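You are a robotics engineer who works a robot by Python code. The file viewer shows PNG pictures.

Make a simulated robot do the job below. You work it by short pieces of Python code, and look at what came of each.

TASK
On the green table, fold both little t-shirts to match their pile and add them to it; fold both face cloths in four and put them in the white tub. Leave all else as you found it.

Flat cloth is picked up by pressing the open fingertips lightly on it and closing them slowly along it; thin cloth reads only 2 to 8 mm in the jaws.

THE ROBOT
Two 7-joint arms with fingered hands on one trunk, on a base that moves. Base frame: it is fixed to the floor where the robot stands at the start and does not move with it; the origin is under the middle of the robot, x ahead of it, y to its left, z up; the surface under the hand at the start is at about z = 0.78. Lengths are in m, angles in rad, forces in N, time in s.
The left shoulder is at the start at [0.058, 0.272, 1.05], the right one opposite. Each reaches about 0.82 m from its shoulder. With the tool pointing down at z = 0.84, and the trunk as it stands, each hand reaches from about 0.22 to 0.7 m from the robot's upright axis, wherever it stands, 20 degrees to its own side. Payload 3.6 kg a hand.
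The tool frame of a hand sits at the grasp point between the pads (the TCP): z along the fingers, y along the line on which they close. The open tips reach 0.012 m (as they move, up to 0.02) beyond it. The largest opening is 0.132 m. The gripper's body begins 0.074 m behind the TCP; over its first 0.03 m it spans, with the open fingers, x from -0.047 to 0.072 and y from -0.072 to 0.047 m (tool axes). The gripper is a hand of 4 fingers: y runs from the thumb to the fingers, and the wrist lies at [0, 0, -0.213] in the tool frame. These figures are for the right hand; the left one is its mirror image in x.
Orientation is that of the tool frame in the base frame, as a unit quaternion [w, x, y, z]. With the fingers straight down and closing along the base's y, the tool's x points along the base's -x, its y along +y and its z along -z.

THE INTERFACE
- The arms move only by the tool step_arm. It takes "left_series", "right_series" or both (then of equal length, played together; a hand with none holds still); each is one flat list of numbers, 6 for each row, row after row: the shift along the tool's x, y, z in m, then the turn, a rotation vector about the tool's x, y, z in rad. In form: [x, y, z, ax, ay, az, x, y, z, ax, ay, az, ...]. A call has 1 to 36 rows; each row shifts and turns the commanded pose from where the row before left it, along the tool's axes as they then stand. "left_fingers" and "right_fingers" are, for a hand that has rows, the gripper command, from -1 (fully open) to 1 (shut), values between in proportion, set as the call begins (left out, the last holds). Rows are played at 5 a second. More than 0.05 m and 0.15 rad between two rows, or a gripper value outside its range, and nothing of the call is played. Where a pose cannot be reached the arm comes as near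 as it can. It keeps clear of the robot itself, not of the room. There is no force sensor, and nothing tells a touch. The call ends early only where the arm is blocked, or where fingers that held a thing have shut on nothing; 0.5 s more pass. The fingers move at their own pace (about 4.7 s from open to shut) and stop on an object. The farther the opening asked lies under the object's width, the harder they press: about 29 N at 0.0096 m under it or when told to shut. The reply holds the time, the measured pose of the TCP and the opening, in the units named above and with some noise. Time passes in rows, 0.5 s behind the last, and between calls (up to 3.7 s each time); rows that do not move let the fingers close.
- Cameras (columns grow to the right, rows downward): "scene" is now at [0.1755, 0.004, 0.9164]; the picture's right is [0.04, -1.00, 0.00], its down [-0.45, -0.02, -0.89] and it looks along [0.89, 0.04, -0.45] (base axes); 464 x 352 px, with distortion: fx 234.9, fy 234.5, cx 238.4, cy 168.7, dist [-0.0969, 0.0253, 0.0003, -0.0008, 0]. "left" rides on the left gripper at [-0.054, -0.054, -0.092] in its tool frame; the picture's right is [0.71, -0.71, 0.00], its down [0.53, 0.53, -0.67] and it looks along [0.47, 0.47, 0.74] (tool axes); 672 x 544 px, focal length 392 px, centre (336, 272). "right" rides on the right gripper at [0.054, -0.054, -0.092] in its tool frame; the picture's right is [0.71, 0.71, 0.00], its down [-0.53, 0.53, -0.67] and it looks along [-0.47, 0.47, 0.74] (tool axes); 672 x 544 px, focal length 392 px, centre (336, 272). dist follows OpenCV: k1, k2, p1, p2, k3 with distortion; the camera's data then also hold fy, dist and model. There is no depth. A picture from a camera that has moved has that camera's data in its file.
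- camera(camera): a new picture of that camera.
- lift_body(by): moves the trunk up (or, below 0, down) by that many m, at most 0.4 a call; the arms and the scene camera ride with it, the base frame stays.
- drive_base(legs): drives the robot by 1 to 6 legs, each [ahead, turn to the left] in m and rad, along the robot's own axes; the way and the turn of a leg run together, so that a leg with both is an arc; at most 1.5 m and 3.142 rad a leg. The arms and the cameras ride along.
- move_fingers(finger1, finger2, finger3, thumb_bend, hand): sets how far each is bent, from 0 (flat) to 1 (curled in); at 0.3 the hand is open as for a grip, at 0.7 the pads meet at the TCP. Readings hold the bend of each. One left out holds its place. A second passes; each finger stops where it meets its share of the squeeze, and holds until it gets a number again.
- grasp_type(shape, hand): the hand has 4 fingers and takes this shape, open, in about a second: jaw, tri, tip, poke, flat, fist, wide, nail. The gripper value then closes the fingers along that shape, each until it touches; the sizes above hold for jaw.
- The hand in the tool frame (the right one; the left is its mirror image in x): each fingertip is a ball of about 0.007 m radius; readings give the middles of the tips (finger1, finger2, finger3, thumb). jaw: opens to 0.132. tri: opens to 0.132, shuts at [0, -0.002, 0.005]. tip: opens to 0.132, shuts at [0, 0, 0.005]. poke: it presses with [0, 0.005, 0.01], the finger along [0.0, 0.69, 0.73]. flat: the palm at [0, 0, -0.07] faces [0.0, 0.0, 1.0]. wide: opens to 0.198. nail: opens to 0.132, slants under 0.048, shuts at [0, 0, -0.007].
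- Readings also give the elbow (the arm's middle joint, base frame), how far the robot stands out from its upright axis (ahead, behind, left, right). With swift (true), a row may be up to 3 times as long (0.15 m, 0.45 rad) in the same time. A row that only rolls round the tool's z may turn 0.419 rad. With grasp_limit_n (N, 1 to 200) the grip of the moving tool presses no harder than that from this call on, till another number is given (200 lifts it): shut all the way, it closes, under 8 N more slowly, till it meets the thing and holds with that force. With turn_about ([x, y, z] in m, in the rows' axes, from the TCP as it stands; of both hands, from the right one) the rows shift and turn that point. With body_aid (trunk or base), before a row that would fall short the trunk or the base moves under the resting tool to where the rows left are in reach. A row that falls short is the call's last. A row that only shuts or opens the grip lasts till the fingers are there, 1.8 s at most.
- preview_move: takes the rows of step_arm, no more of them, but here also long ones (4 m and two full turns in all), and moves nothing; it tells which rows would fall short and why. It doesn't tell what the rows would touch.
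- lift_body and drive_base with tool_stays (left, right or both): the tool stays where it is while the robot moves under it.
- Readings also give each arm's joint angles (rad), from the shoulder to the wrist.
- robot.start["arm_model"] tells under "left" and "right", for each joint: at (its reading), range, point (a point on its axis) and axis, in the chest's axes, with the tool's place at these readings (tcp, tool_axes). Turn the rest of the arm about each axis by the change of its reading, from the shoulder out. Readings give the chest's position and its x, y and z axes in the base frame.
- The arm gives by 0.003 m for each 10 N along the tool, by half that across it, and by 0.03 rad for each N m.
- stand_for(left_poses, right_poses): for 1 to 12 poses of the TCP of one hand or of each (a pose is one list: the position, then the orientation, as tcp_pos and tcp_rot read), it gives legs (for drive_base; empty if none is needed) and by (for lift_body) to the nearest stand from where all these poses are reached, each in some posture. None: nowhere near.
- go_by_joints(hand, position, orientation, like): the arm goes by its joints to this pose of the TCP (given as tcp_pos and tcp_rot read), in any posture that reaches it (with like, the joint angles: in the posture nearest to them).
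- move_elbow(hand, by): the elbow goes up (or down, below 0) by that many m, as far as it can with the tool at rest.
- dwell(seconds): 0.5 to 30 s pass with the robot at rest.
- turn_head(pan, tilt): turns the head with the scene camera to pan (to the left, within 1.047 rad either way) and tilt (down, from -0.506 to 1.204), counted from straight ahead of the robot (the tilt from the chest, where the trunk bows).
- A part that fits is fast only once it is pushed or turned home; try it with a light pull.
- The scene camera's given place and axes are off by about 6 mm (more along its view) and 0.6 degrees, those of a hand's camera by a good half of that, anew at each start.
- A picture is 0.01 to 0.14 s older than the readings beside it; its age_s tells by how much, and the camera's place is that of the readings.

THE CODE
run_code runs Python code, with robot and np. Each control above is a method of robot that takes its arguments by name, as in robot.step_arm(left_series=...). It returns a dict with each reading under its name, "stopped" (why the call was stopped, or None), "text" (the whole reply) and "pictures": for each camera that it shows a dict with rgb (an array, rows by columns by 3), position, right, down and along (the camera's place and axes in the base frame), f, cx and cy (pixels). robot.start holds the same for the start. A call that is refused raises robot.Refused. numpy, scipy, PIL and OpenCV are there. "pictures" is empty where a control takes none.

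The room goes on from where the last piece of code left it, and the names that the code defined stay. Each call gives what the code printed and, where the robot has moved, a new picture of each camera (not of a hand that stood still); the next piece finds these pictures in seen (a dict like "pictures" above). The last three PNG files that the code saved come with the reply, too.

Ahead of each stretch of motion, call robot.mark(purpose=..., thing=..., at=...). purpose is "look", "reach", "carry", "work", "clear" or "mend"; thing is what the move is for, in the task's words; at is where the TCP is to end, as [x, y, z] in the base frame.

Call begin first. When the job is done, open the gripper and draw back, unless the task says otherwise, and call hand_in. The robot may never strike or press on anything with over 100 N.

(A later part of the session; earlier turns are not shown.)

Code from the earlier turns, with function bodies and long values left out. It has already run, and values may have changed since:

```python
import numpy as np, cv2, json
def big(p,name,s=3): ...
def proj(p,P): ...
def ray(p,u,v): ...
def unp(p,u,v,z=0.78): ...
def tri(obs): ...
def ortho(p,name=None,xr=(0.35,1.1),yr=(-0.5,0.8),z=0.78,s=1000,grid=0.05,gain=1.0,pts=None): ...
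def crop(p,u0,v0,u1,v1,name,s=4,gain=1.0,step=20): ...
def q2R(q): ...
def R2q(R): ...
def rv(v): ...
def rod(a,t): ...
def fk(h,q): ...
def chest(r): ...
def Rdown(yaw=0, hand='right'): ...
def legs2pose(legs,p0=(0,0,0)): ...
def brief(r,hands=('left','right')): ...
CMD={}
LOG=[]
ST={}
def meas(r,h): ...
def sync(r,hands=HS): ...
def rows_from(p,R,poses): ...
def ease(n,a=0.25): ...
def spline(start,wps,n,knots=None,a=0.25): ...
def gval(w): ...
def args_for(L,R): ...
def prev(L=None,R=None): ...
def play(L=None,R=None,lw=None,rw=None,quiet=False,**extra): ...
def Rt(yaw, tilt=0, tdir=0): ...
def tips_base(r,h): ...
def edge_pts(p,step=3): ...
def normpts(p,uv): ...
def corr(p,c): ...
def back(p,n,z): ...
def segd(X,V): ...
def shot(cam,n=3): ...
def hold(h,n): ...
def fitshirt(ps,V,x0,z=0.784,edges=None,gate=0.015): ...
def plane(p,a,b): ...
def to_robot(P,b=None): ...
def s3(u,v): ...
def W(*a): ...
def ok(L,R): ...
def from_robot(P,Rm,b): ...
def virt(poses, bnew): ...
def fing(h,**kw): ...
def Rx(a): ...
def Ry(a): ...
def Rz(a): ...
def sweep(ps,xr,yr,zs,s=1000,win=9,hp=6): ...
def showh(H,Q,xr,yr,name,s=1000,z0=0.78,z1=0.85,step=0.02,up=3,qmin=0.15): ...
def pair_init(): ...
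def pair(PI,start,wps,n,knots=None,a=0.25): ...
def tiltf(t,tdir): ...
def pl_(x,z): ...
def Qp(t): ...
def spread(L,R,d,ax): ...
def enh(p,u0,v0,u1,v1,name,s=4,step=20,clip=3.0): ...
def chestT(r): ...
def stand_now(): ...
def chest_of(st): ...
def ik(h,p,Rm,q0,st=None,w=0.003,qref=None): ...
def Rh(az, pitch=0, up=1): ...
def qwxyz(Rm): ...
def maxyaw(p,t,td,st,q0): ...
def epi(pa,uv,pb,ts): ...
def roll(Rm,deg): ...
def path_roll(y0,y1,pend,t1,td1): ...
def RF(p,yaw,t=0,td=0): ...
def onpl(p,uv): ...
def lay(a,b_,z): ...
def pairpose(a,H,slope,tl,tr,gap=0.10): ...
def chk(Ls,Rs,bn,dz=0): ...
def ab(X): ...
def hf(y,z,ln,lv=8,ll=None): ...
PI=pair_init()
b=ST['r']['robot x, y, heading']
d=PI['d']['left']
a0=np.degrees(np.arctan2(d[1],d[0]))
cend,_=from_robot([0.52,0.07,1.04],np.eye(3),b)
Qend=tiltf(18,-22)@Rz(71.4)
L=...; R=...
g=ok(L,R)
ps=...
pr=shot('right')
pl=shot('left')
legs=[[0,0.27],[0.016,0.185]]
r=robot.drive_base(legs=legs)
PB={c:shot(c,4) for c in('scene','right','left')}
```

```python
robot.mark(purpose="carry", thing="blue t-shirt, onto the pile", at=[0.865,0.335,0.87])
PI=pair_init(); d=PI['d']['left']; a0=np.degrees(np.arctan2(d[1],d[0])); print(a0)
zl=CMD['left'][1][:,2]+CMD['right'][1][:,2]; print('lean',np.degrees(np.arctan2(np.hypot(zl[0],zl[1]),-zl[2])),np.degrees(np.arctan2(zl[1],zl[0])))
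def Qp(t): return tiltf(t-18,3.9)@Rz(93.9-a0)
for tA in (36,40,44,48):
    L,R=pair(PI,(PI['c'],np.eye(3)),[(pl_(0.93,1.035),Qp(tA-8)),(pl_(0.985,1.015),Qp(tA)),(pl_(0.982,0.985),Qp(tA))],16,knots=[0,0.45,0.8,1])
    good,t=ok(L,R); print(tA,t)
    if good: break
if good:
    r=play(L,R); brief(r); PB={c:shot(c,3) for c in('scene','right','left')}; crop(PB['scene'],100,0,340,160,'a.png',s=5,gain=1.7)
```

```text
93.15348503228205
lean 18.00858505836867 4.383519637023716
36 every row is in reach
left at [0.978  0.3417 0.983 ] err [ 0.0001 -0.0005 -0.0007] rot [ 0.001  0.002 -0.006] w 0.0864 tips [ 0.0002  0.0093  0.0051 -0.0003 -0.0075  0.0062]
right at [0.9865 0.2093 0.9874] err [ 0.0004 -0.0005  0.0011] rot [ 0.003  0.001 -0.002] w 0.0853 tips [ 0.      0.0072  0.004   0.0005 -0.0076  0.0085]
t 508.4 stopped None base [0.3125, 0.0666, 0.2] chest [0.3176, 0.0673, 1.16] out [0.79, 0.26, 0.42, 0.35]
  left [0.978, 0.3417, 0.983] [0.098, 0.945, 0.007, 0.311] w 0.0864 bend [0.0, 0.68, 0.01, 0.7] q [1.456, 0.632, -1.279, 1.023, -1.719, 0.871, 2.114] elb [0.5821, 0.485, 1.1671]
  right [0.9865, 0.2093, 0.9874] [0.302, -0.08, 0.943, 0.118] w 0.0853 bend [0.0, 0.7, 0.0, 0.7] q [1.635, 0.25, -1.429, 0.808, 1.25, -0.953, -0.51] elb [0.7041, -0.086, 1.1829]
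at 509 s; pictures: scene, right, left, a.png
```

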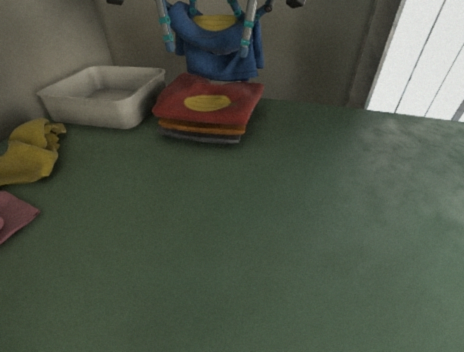

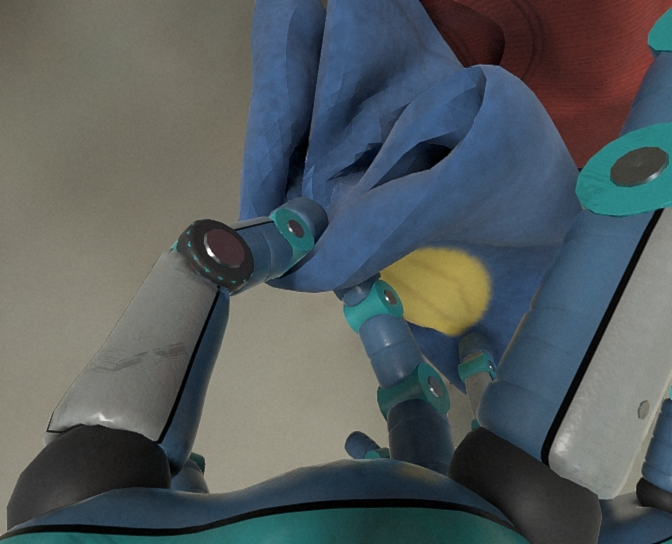

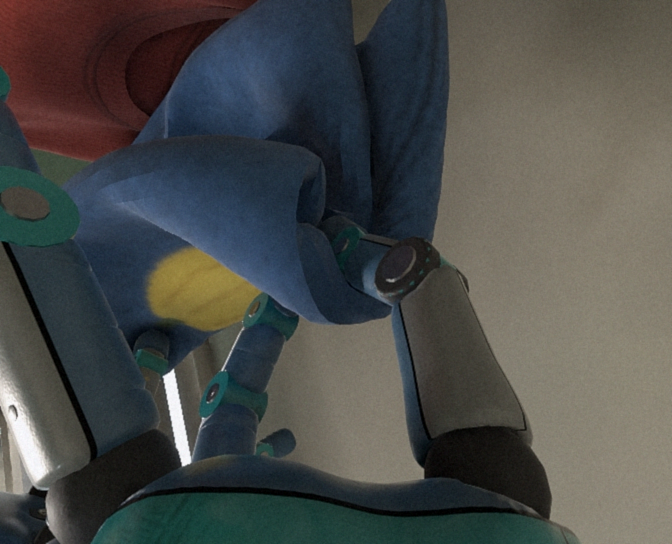

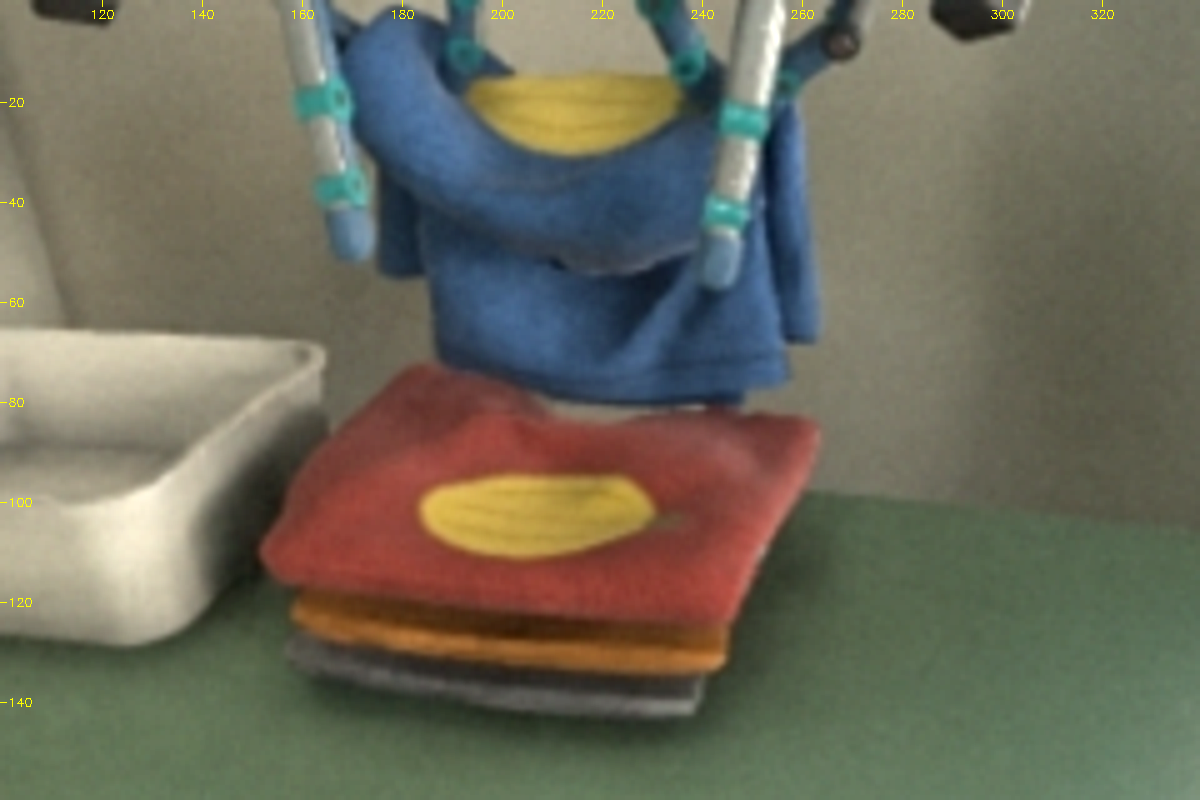

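```python
dy=np.array([0,0.002,0])
L,R=pair(PI,(pl_(0.982,0.985),Qp(36)),[(pl_(0.963,0.977)+dy,Qp(34)),(pl_(0.945,0.955)+dy,Qp(30)),(pl_(0.912,0.924)+dy,Qp(23)),(pl_(0.884,0.893)+dy,Qp(16)),(pl_(0.872,0.876)+dy,Qp(13))],20,knots=[0,0.13,0.32,0.6,0.87,1])
L,R=spread(L,R,0.008,np.array([-0.068,1,0]))
g=ok(L,R); print(g)
if g[0]:
    r=play(L,R); brief(r); PB={c:shot(c,3) for c in('scene','right','left')}; crop(PB['scene'],100,0,340,160,'a.png',s=5,gain=1.7)
    xr,yr=(0.76,1.08),(0.12,0.44)
    ortho(PB['left'],'b.png',xr,yr,z=0.855,s=2600,gain=1.7,grid=0.02); ortho(PB['right'],'c.png',xr,yr,z=0.855,s=2600,gain=1.5,grid=0.02)
```

```text
(True, 'every row is in reach')
left at [0.8672 0.3411 0.8747] err [0.0001 0.0004 0.0001] rot [-0.001 -0.002 -0.001] w 0.0864 tips [ 0.0002  0.0093  0.0051 -0.0003 -0.0075  0.0062]
right at [0.877  0.2004 0.8786] err [0.0001 0.0001 0.0012] rot [ 0.     0.005 -0.003] w 0.0853 tips [ 0.      0.0072  0.004   0.0005 -0.0076  0.0085]
t 512.8 stopped None base [0.3125, 0.0666, 0.2] chest [0.3175, 0.0674, 1.1602] out [0.7, 0.26, 0.46, 0.34]
  left [0.8672, 0.3411, 0.8747] [0.107, 0.987, 0.033, 0.119] w 0.0864 bend [0.0, 0.68, 0.01, 0.7] q [1.321, 0.703, -1.333, 1.225, -1.595, 1.072, 2.203] elb [0.5619, 0.5149, 1.1331]
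  right [0.877, 0.2004, 0.8786] [0.105, -0.059, 0.986, 0.118] w 0.0853 bend [0.0, 0.7, 0.0, 0.7] q [1.471, 0.271, -1.4, 1.002, 1.421, -1.094, -0.442] elb [0.7079, -0.107, 1.1339]
at 517 s; pictures: scene, right, left, a.png, b.png, c.png
```

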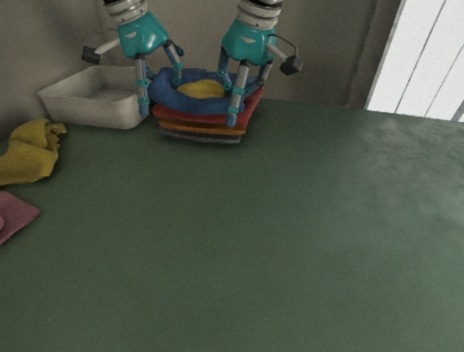

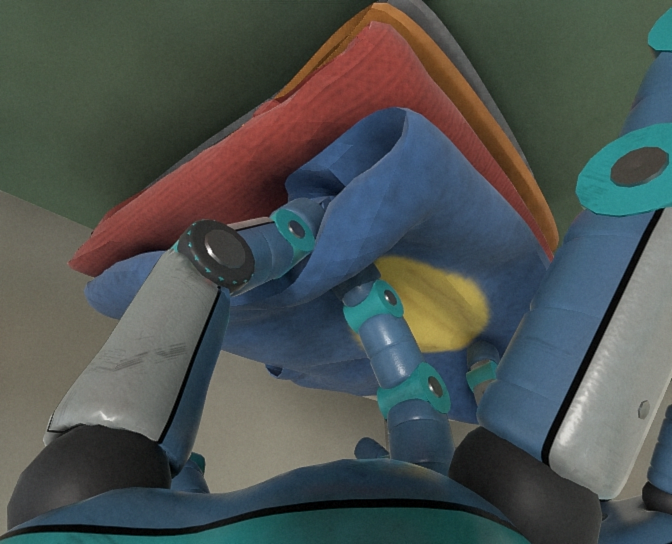

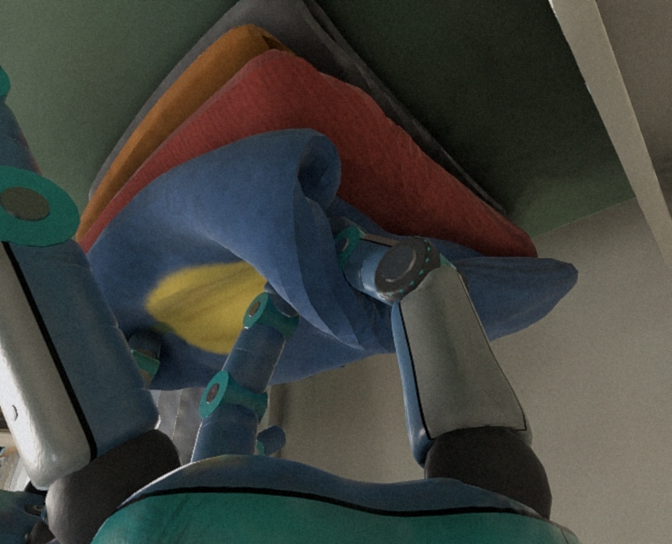

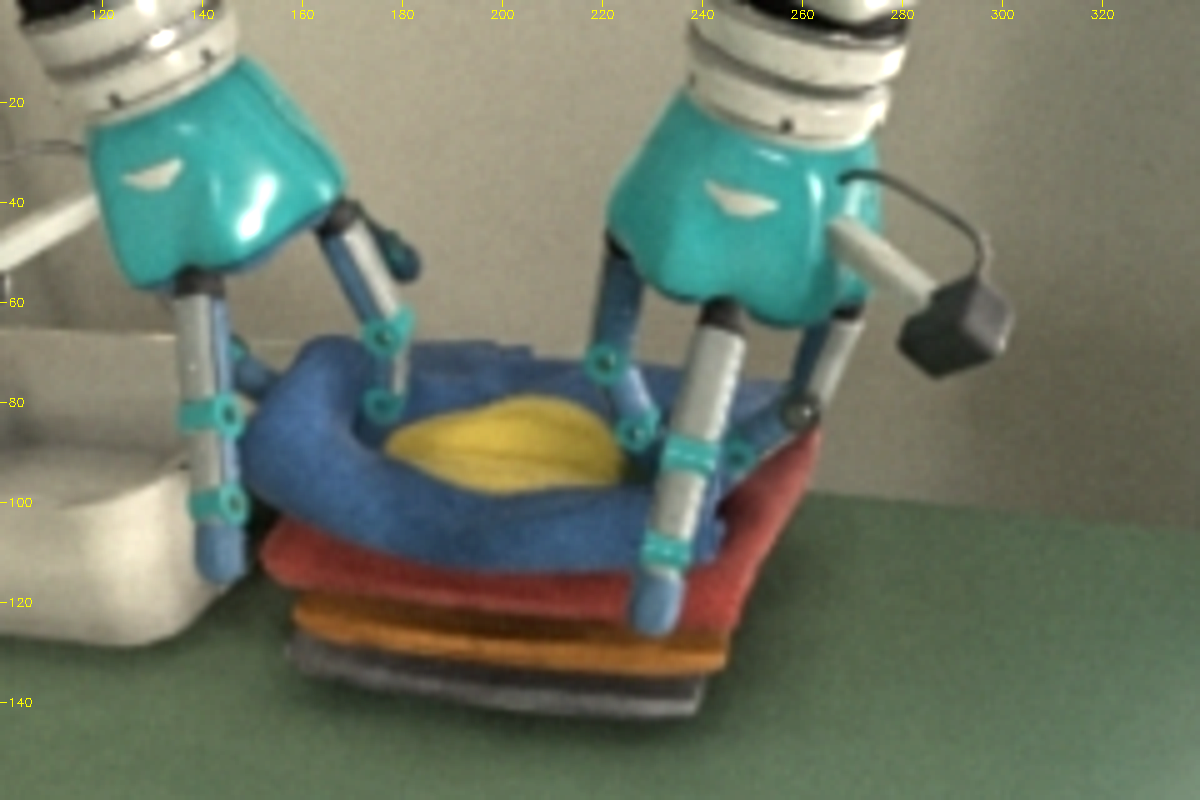

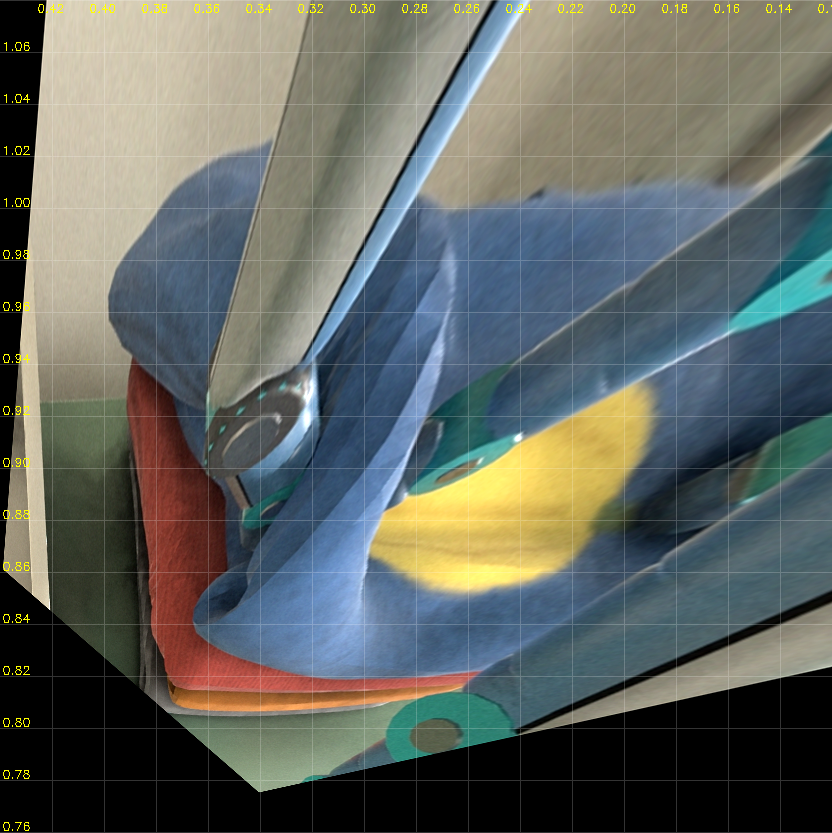

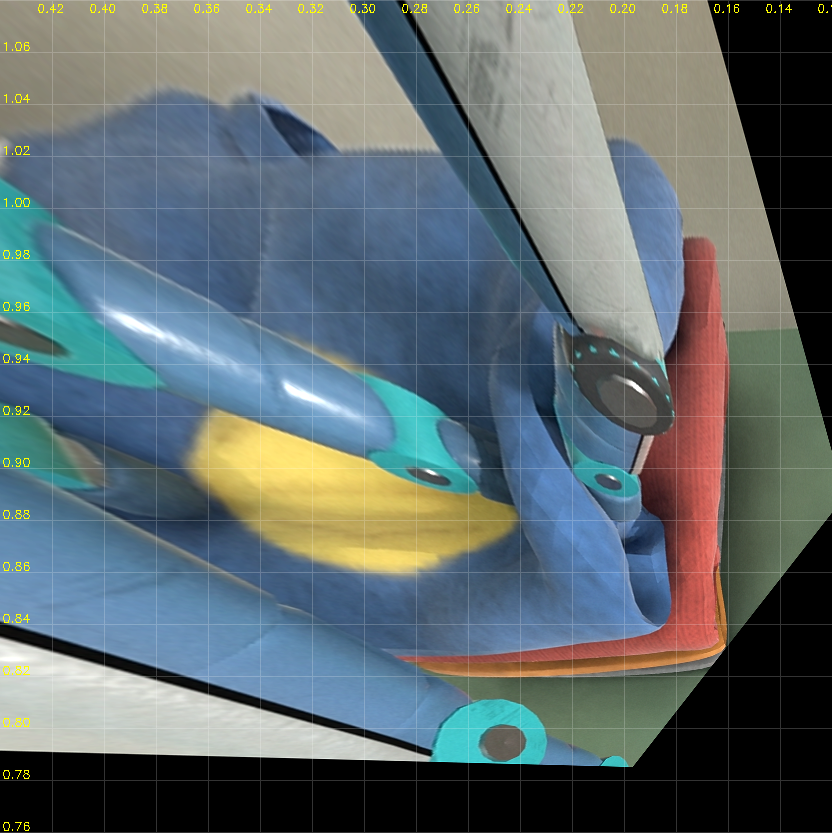

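```python
L=spline(CMD['left'],[(CMD['left'][0]+[-0.006,-0.002,-0.004],CMD['left'][1])],3); R=spline(CMD['right'],[(CMD['right'][0]+[-0.008,-0.004,-0.006],CMD['right'][1])],3)
r=play(L,R)
robot.mark(purpose="clear", thing="blue t-shirt on the pile", at=[0.84,0.36,0.96])
r=fing('left',thumb_bend=0.56); r=fing('right',thumb_bend=0.55)
pL,pR=CMD['left'][0],CMD['right'][0]
L=spline(CMD['left'],[(pL+[0,0.013,0.012],tiltf(12,3.9)@Rt(-86,5,-86)),(pL+[-0.005,0.026,0.035],tiltf(12,3.9)@Rt(-86)),(pL+[-0.02,0.02,0.09],tiltf(10,3.9)@Rt(-86))],11,knots=[0,0.33,0.62,1])
R=spline(CMD['right'],[(pR+[0,-0.016,0.009],tiltf(12,3.9)@Rt(94,7,94)),(pR+[-0.005,-0.03,0.03],tiltf(12,3.9)@Rt(94,3,94)),(pR+[-0.025,-0.022,0.09],tiltf(10,3.9)@Rt(94))],11,knots=[0,0.33,0.62,1])
g=ok(L,R); print(g)
if g[0]:
    r=play(L,R); PB={c:shot(c,3) for c in('scene','right','left')}; crop(PB['scene'],100,0,340,160,'a.png',s=5,gain=1.7)
    ortho(PB['left'],'b.png',xr,yr,z=0.865,s=2600,gain=1.7,grid=0.02); ortho(PB['right'],'c.png',xr,yr,z=0.865,s=2600,gain=1.5,grid=0.02)
```

```text
left at [0.8607 0.3385 0.8708] err [-0.0004 -0.0002  0.0002] rot [-0.003 -0.003 -0.001] w 0.0864 tips [ 0.0002  0.0093  0.0051 -0.0003 -0.0075  0.0062]
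right at [0.8694 0.1965 0.8723] err [0.0005 0.0002 0.0009] rot [ 0.001  0.005 -0.005] w 0.0853 tips [ 0.      0.0072  0.004   0.0005 -0.0076  0.0085]
left w 0.0901 bend [0.0, 0.73, 0.01, 0.56] tips [[-0.0991, 0.0002, -0.0113], [-0.0001, 0.0022, 0.0012], [0.0978, -0.0002, -0.0103], [-0.0001, -0.0307, 0.0053]] at [0.8608, 0.3387, 0.8709] None
right w 0.0894 bend [0.0, 0.74, 0.0, 0.55] tips [[0.0971, 0.0003, -0.0104], [0.0, 0.001, 0.0009], [-0.0987, 0.0, -0.0122], [-0.0001, -0.0313, 0.0052]] at [0.8694, 0.1962, 0.872] None
(True, 'every row is in reach')
left at [0.8406 0.3587 0.9611] err [-0.0005 -0.      0.0005] rot [-0.001  0.002 -0.006] w 0.0901 tips [-0.0004  0.0015  0.0007 -0.0001 -0.0307  0.0053]
right at [0.8442 0.1734 0.9614] err [ 0.0003 -0.0009  0.    ] rot [ 0.004 -0.002  0.001] w 0.0894 tips [ 0.      0.001   0.0009 -0.0001 -0.0313  0.0052]
at 524 s; pictures: scene, right, left, a.png, b.png, c.png
```

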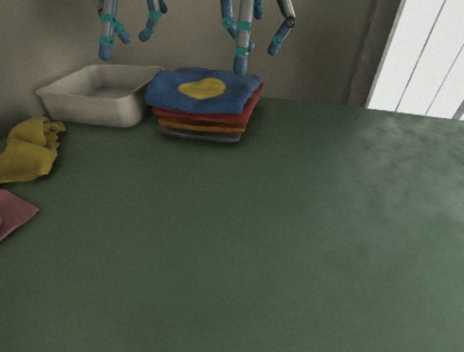

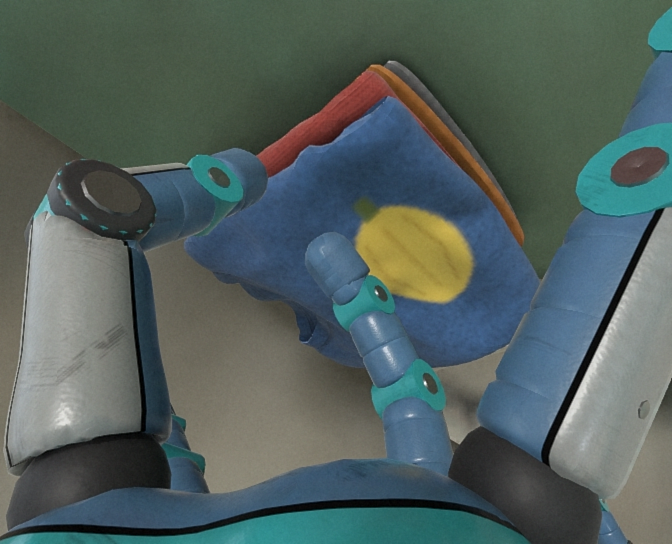

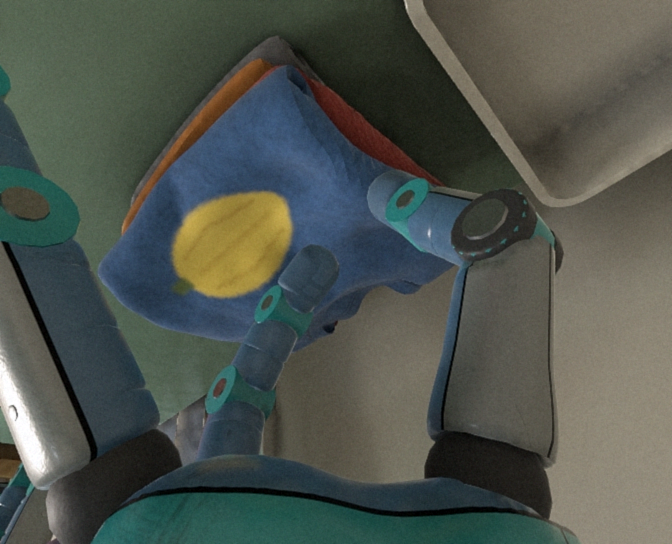

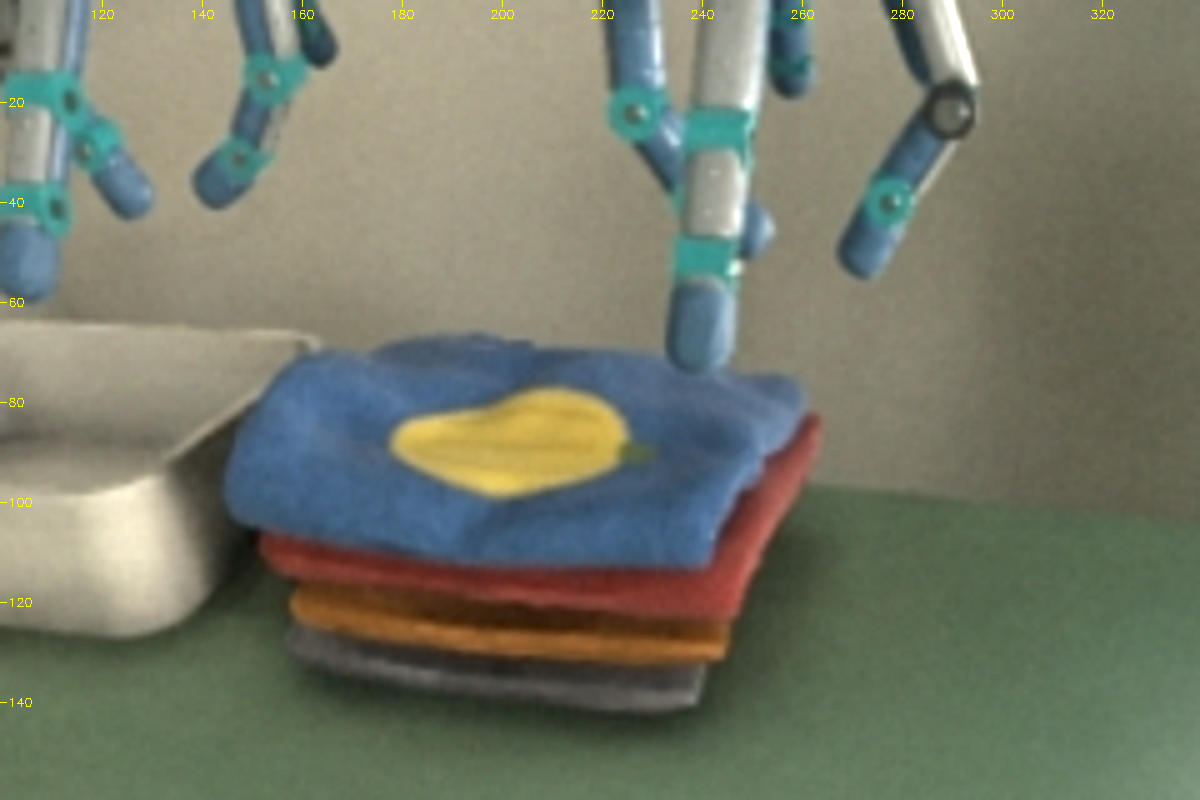

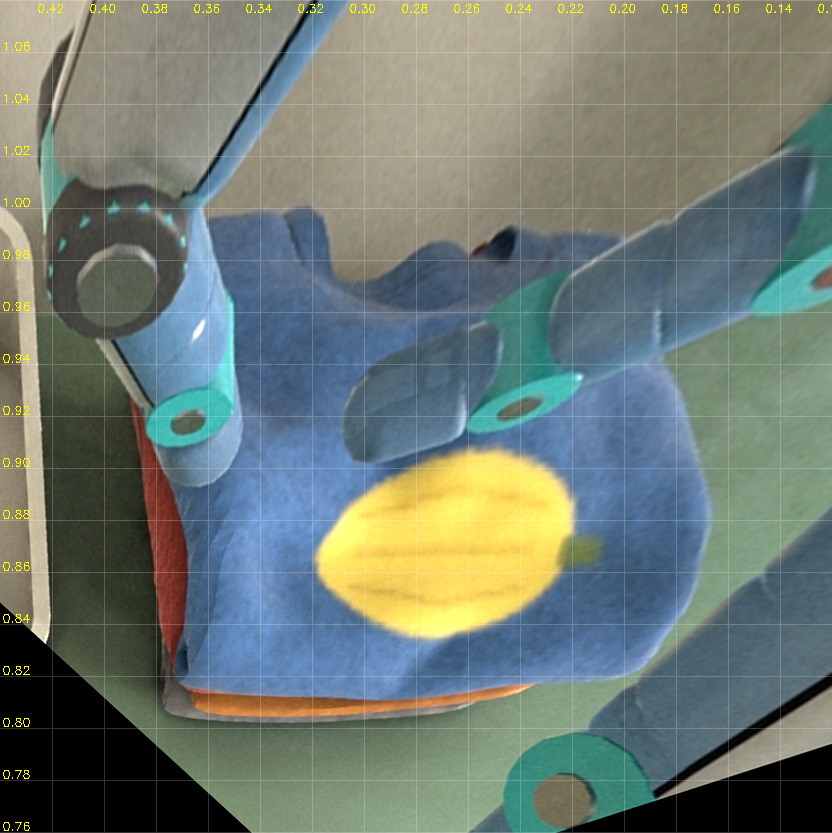

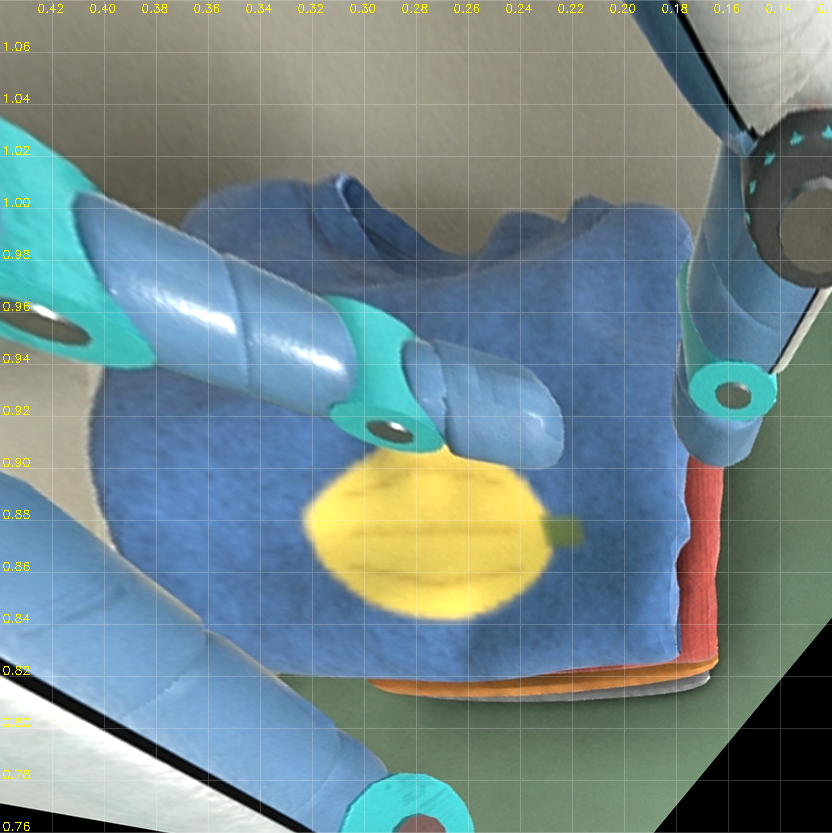

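```python
pl,pr,ps=PB['left'],PB['right'],PB['scene']
print('stem',tri([(pl,182,287),(pr,365,208),(ps,227,90)]))
print('print left tip',tri([(pl,287,197),(pr,461,291),(ps,178,88)]))
print('fold R corner',tri([(pr,388,97),(ps,241,111)]))
print('fold L corner',tri([(pl,289,67),(ps,147,102)]))
print('collar L tip',tri([(pl,419,291),(pr,303,343),(ps,206,68)]))
print('shoulder R',tri([(pr,186,246),(ps,260,78)]))
H,Q=sweep([ps,pl,pr],xr,yr,np.arange(0.83,0.91,0.002),win=7)
showh(H,Q,xr,yr,'h.png',z0=0.83,z1=0.91)
```

```text
stem (array([0.8691, 0.2206, 0.8705]), [array([3.4, 3.9]), array([ 5.8, -1.7]), array([0.7, 0.6])])
print left tip (array([0.8677, 0.3197, 0.8646]), [array([-0.2,  1.3]), array([0.3, 1.3]), array([-0. ,  0.7])])
fold R corner (array([0.8323, 0.1853, 0.8518]), [array([1.3, 1.9]), array([0.6, 0.2])])
fold L corner (array([0.8248, 0.3666, 0.8501]), [array([0.2, 3.9]), array([-0.8,  0.5])])
collar L tip (array([1.021 , 0.3194, 0.8559]), [array([2.1, 4.6]), array([ 2.7, -1.4]), array([0.3, 0.8])])
shoulder R (array([1.0149, 0.1844, 0.8482]), [array([0.7, 0.7]), array([0.3, 0.1])])
at 524 s; pictures: h.png
```

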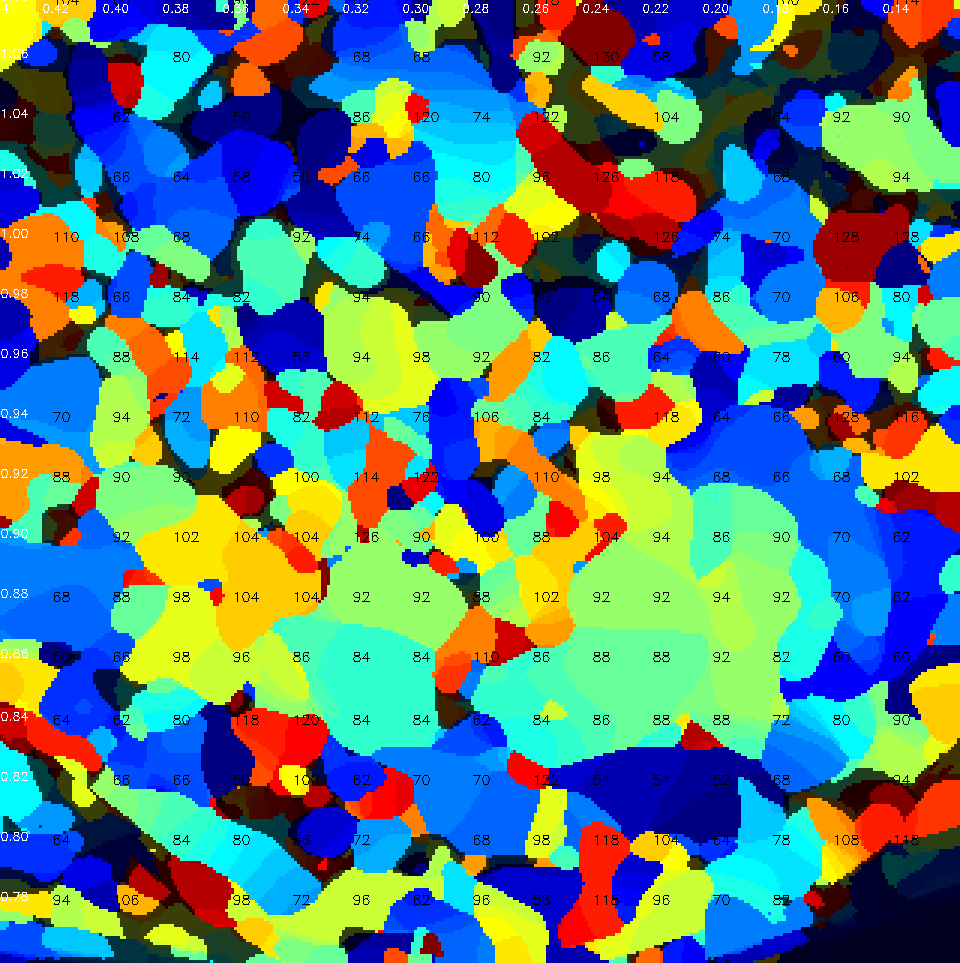

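```python
robot.mark(purpose="work", thing="blue t-shirt, pat the edge flat", at=[0.88,0.33,0.866])
QL=tiltf(4,3.9)@Rt(-86,2,-86)
aL=np.array([0.882,0.328,0.866])
K=[0,0.25,0.45,0.55,0.72,1]
L=spline(CMD['left'],[(aL+[-0.004,0.004,0.045],QL),(aL,QL),(aL+[0,0.002,0],QL),(aL+[-0.002,0.004,0.04],QL),([0.80,0.37,0.97],Rt(-100))],22,knots=K,a=0.15)
R=spline(CMD['right'],[([0.70,0.05,0.96],Rt(94))],14); R+=[R[-1]]*8
g=ok(L,R); print(g)
if g[0]:
    r=play(L,R,lw=0.04,rw=0.045); brief(r); PB={c:shot(c,3) for c in('scene','right','left')}; crop(PB['scene'],100,0,340,160,'a.png',s=5,gain=1.7)
```

```text
(True, 'every row is in reach')
left at [0.8002 0.37   0.97  ] err [0.0002 0.     0.    ] rot [-0.002 -0.002  0.   ] w 0.0391 tips [ 0.0003  0.027   0.0047 -0.0004 -0.0268  0.0069]
right at [0.701  0.0491 0.9599] err [ 0.001  -0.0009 -0.0001] rot [ 0.    -0.002  0.002] w 0.0452 tips [ 0.0006  0.0285  0.0048  0.0002 -0.0287  0.0047]
t 528.8 stopped None base [0.3125, 0.0666, 0.2] chest [0.3175, 0.0673, 1.1582] out [0.64, 0.26, 0.47, 0.44]
  left [0.8002, 0.37, 0.97] [0.001, 0.996, -0.087, 0.001] w 0.0391 bend [0.04, 0.58, 0.06, 0.58] q [1.539, 0.824, -1.384, 1.393, -1.454, 1.484, 2.07] elb [0.556, 0.5269, 1.2052]
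  right [0.701, 0.0491, 0.9599] [0.001, -0.036, 0.999, 0.0] w 0.0452 bend [0.05, 0.57, 0.05, 0.56] q [1.569, 0.745, -1.375, 1.979, 1.628, -1.45, 0.103] elb [0.7202, -0.2381, 1.208]
at 529 s; pictures: scene, right, left, a.png
```

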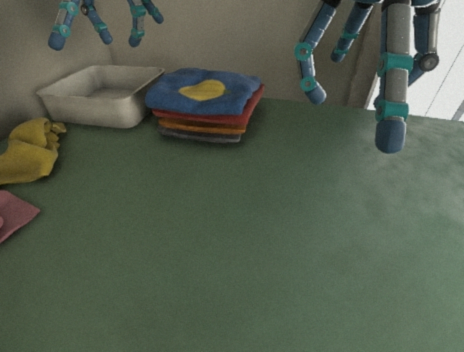

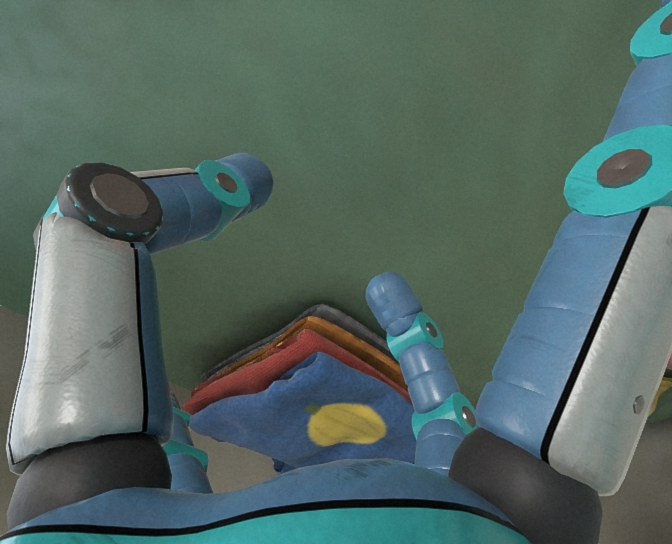

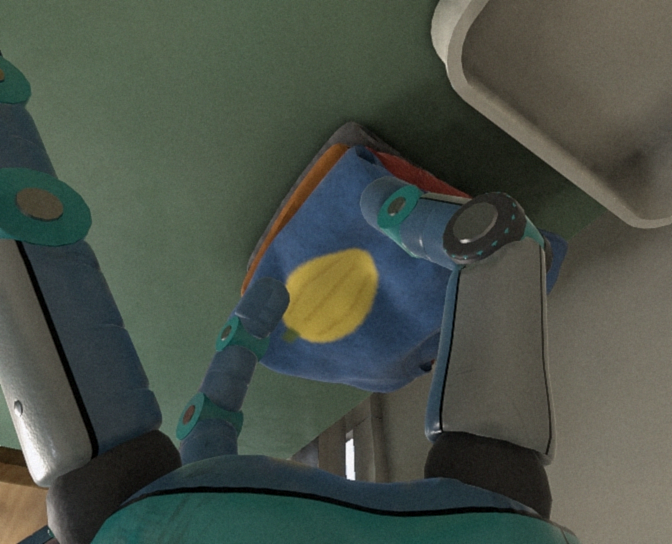

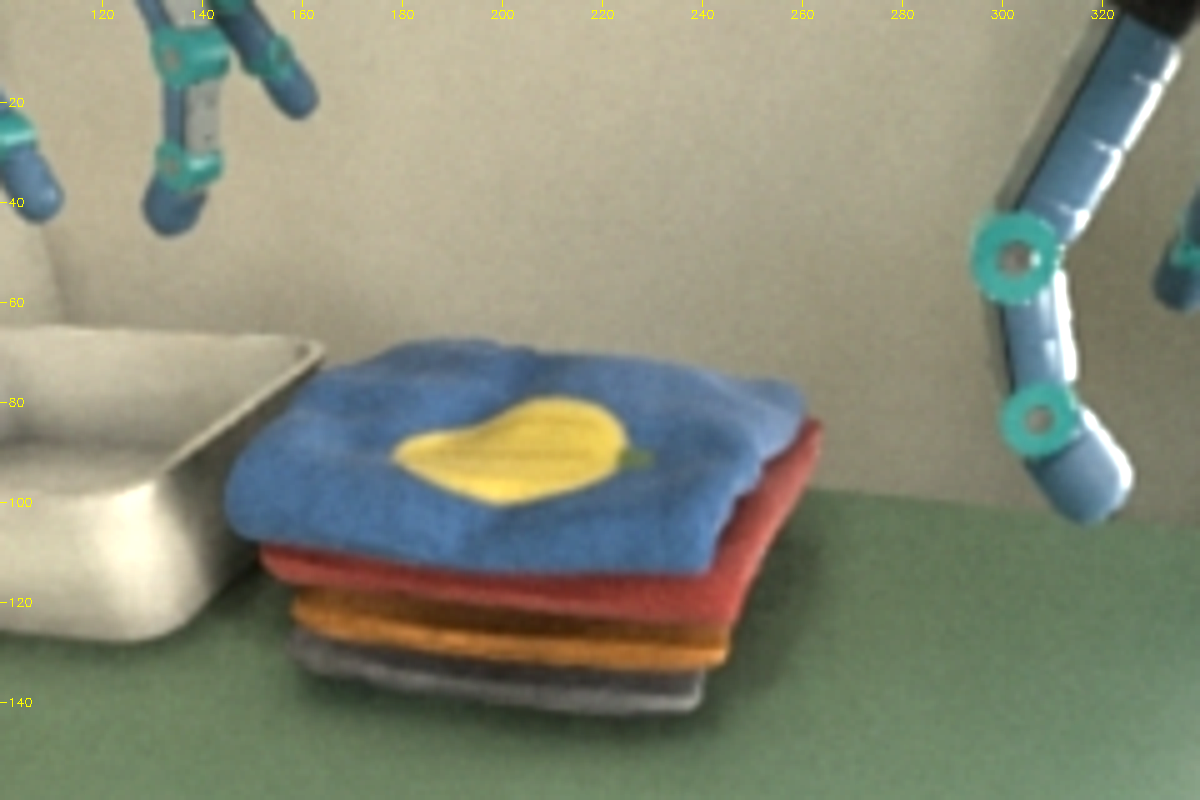

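```python
robot.mark(purpose="look", thing="face cloths", at=[0.80,0.37,0.97])
r=robot.turn_head(pan=0.8,tilt=0.7); ST['r']=r
ps=shot('scene',10); big(ps,'a.png',2)
ortho(ps,'b.png',xr=(0.42,0.88),yr=(0.34,0.74),z=0.79,s=2200,gain=1.8,grid=0.02)
enh(ps,60,70,300,230,'c.png',s=5)
print(ps['position'])
```

```text
[0.4348 0.1555 1.0416]
at 530 s; pictures: scene, a.png, b.png, c.png
```

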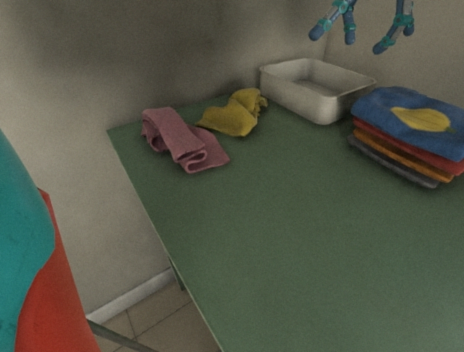

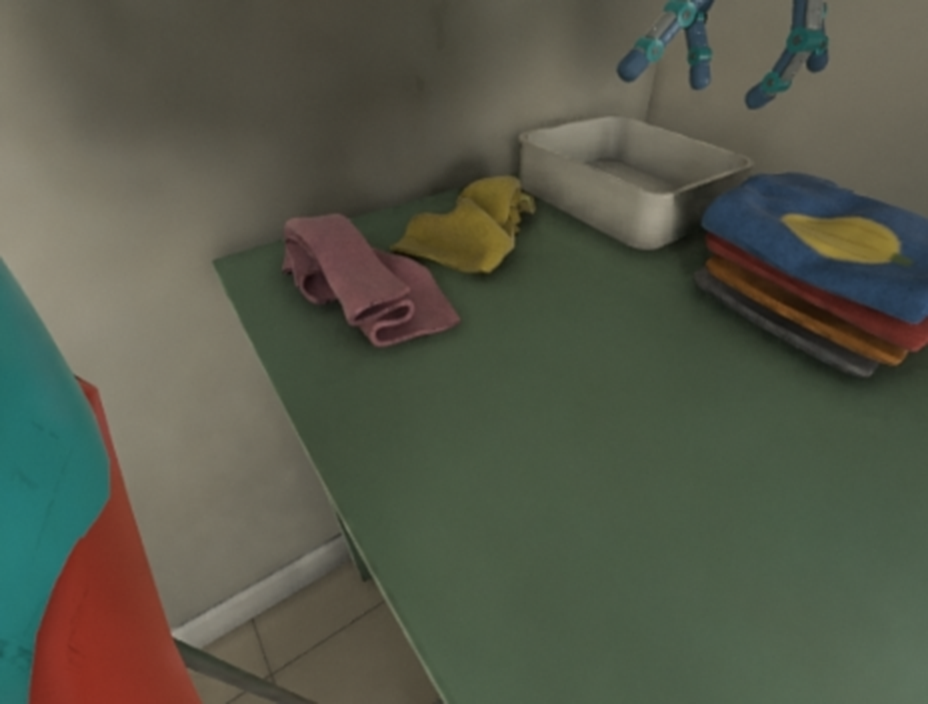

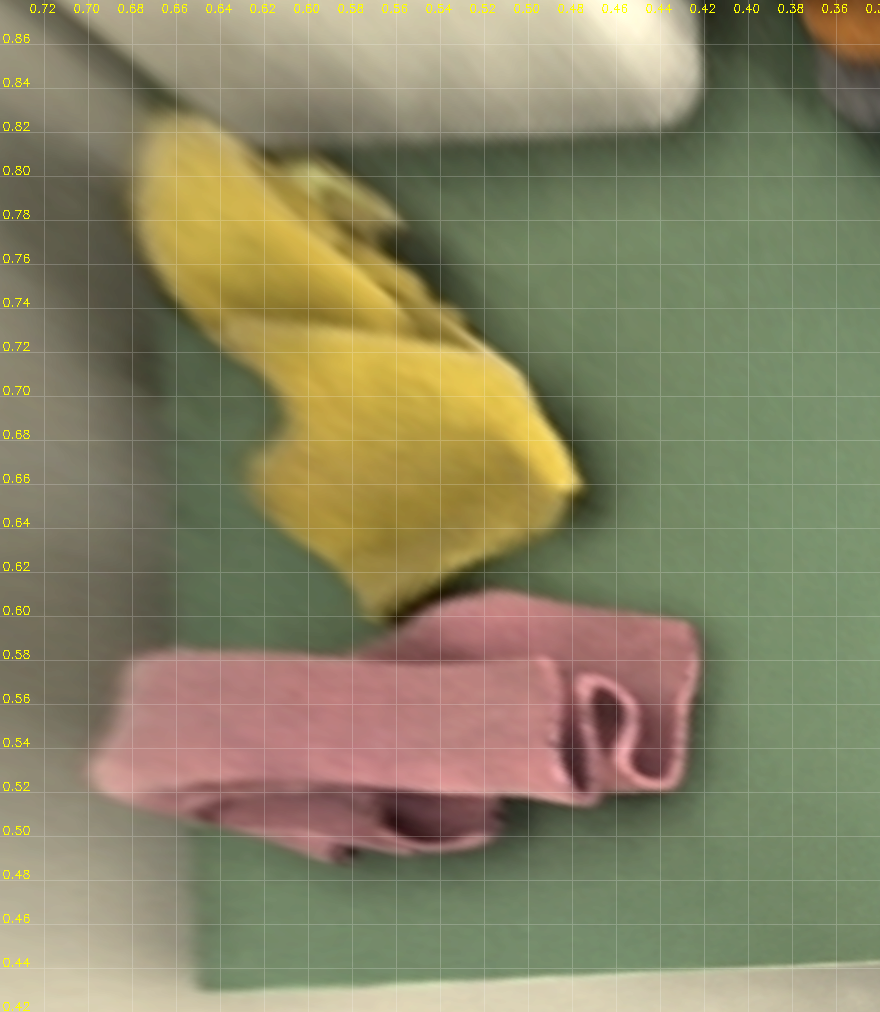

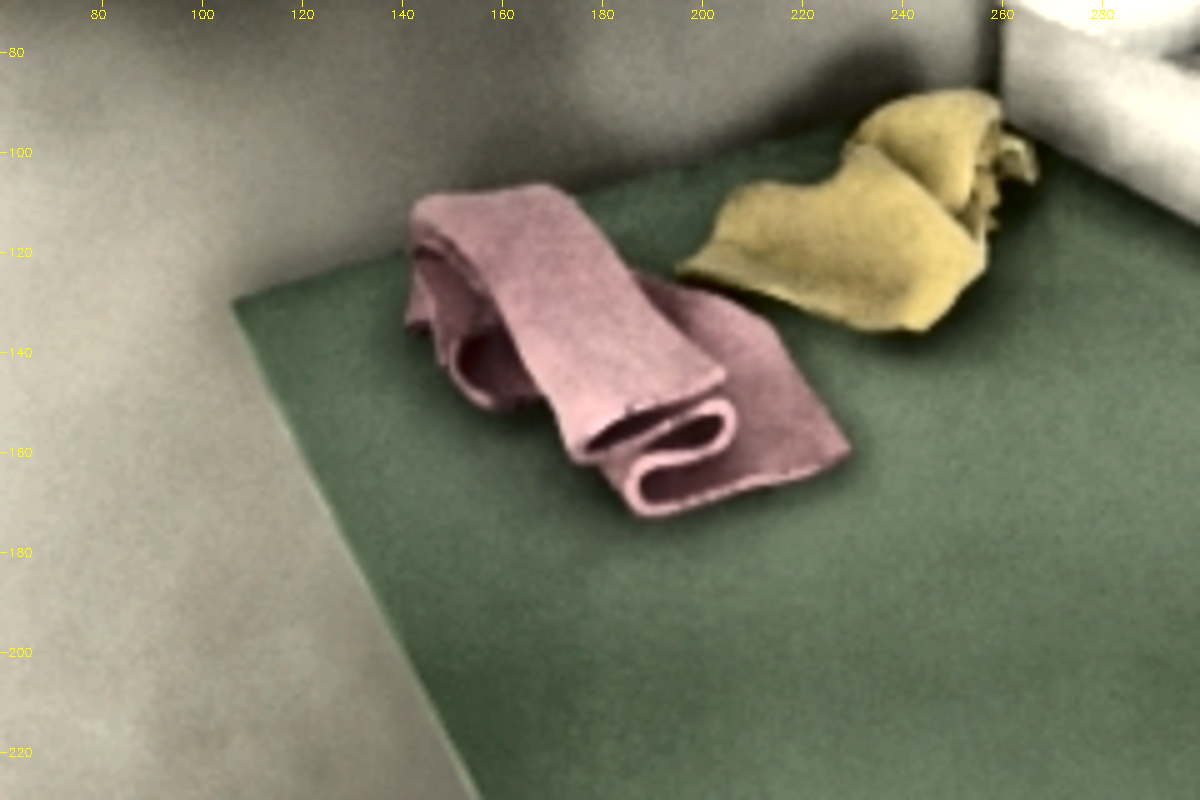

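```python
for uv in [(100,320),(130,304),(170,283)]: print('floor',unp(ps,*uv,0.0))
for uv in [(107,130),(140,121),(200,101),(225,95)]: print('table edge',unp(ps,*uv,0.781))
print([k for k in LOG[-1].keys()])
am=robot.start['arm_model']['left']; print(am)
```

```text
floor [0.13   0.6762 0.    ]
floor [0.2518 0.676  0.    ]
floor [0.4291 0.6737 0.    ]
table edge [0.4321 0.6648 0.781 ]
table edge [0.5039 0.664  0.781 ]
table edge [0.6643 0.6853 0.781 ]
table edge [0.7385 0.6842 0.781 ]
['stopped', 'clock', 'left_tcp_pos', 'left_tcp_rot', 'left_width', 'left_shape', 'left_bend', 'left_fingertips', 'left_joint angles', 'left_elbow', 'right_tcp_pos', 'right_tcp_rot', 'right_width', 'right_shape', 'right_bend', 'right_fingertips', 'right_joint angles', 'right_elbow', "left joints allow a turn about the tool's z of", "right joints allow a turn about the tool's z of", 'trunk travel left (down, up)', 'robot x, y, heading', 'stands out', 'chest position', 'chest axes', 'head pan, tilt']
{'at': [2.3548, 1.66627, -1.72508, 2.11464, -0.96185, 1.70938, -0.67649], 'range': [[-1.15192, 2.96706], [-0.40143, 2.56563], [-2.56563, 2.56563], [0.03491, 2.51327], [-2.86234, 2.86234], [-2.00713, 2.00713], [-3.00197, 3.00197]], 'point': [[0.0189, 0.2145, 0.0014], [0.0332, 0.2724, 0.0342], [0.0466, 0.356, 0.0741], [0.101, 0.5405, 0.1816], [0.1723, 0.4862, 0.2179], [0.2907, 0.3352, 0.2568], [0.2959, 0.335, 0.2021]], 'axis': [[0.0003, -0.9553, -0.2956], [-0.7067, -0.2093, 0.6758], [-0.1434, -0.893, -0.4265], [0.5918, 0.268, -0.7602], [-0.6045, 0.7714, -0.1986], [0.7759, 0.6267, 0.0726], [-0.0953, 0.0027, 0.9954]], 'slides': [False, False, False, False, False, False, False], 'tcp': [0.311, 0.3346, 0.0449], 'tool_axes': [[-0.9955, -0.0009, -0.0953], [-0.0006, 1.0, -0.0027], [0.0953, -0.0027, -0.9954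]]}
at 530 s; pictures: none, as the robot has not moved
```

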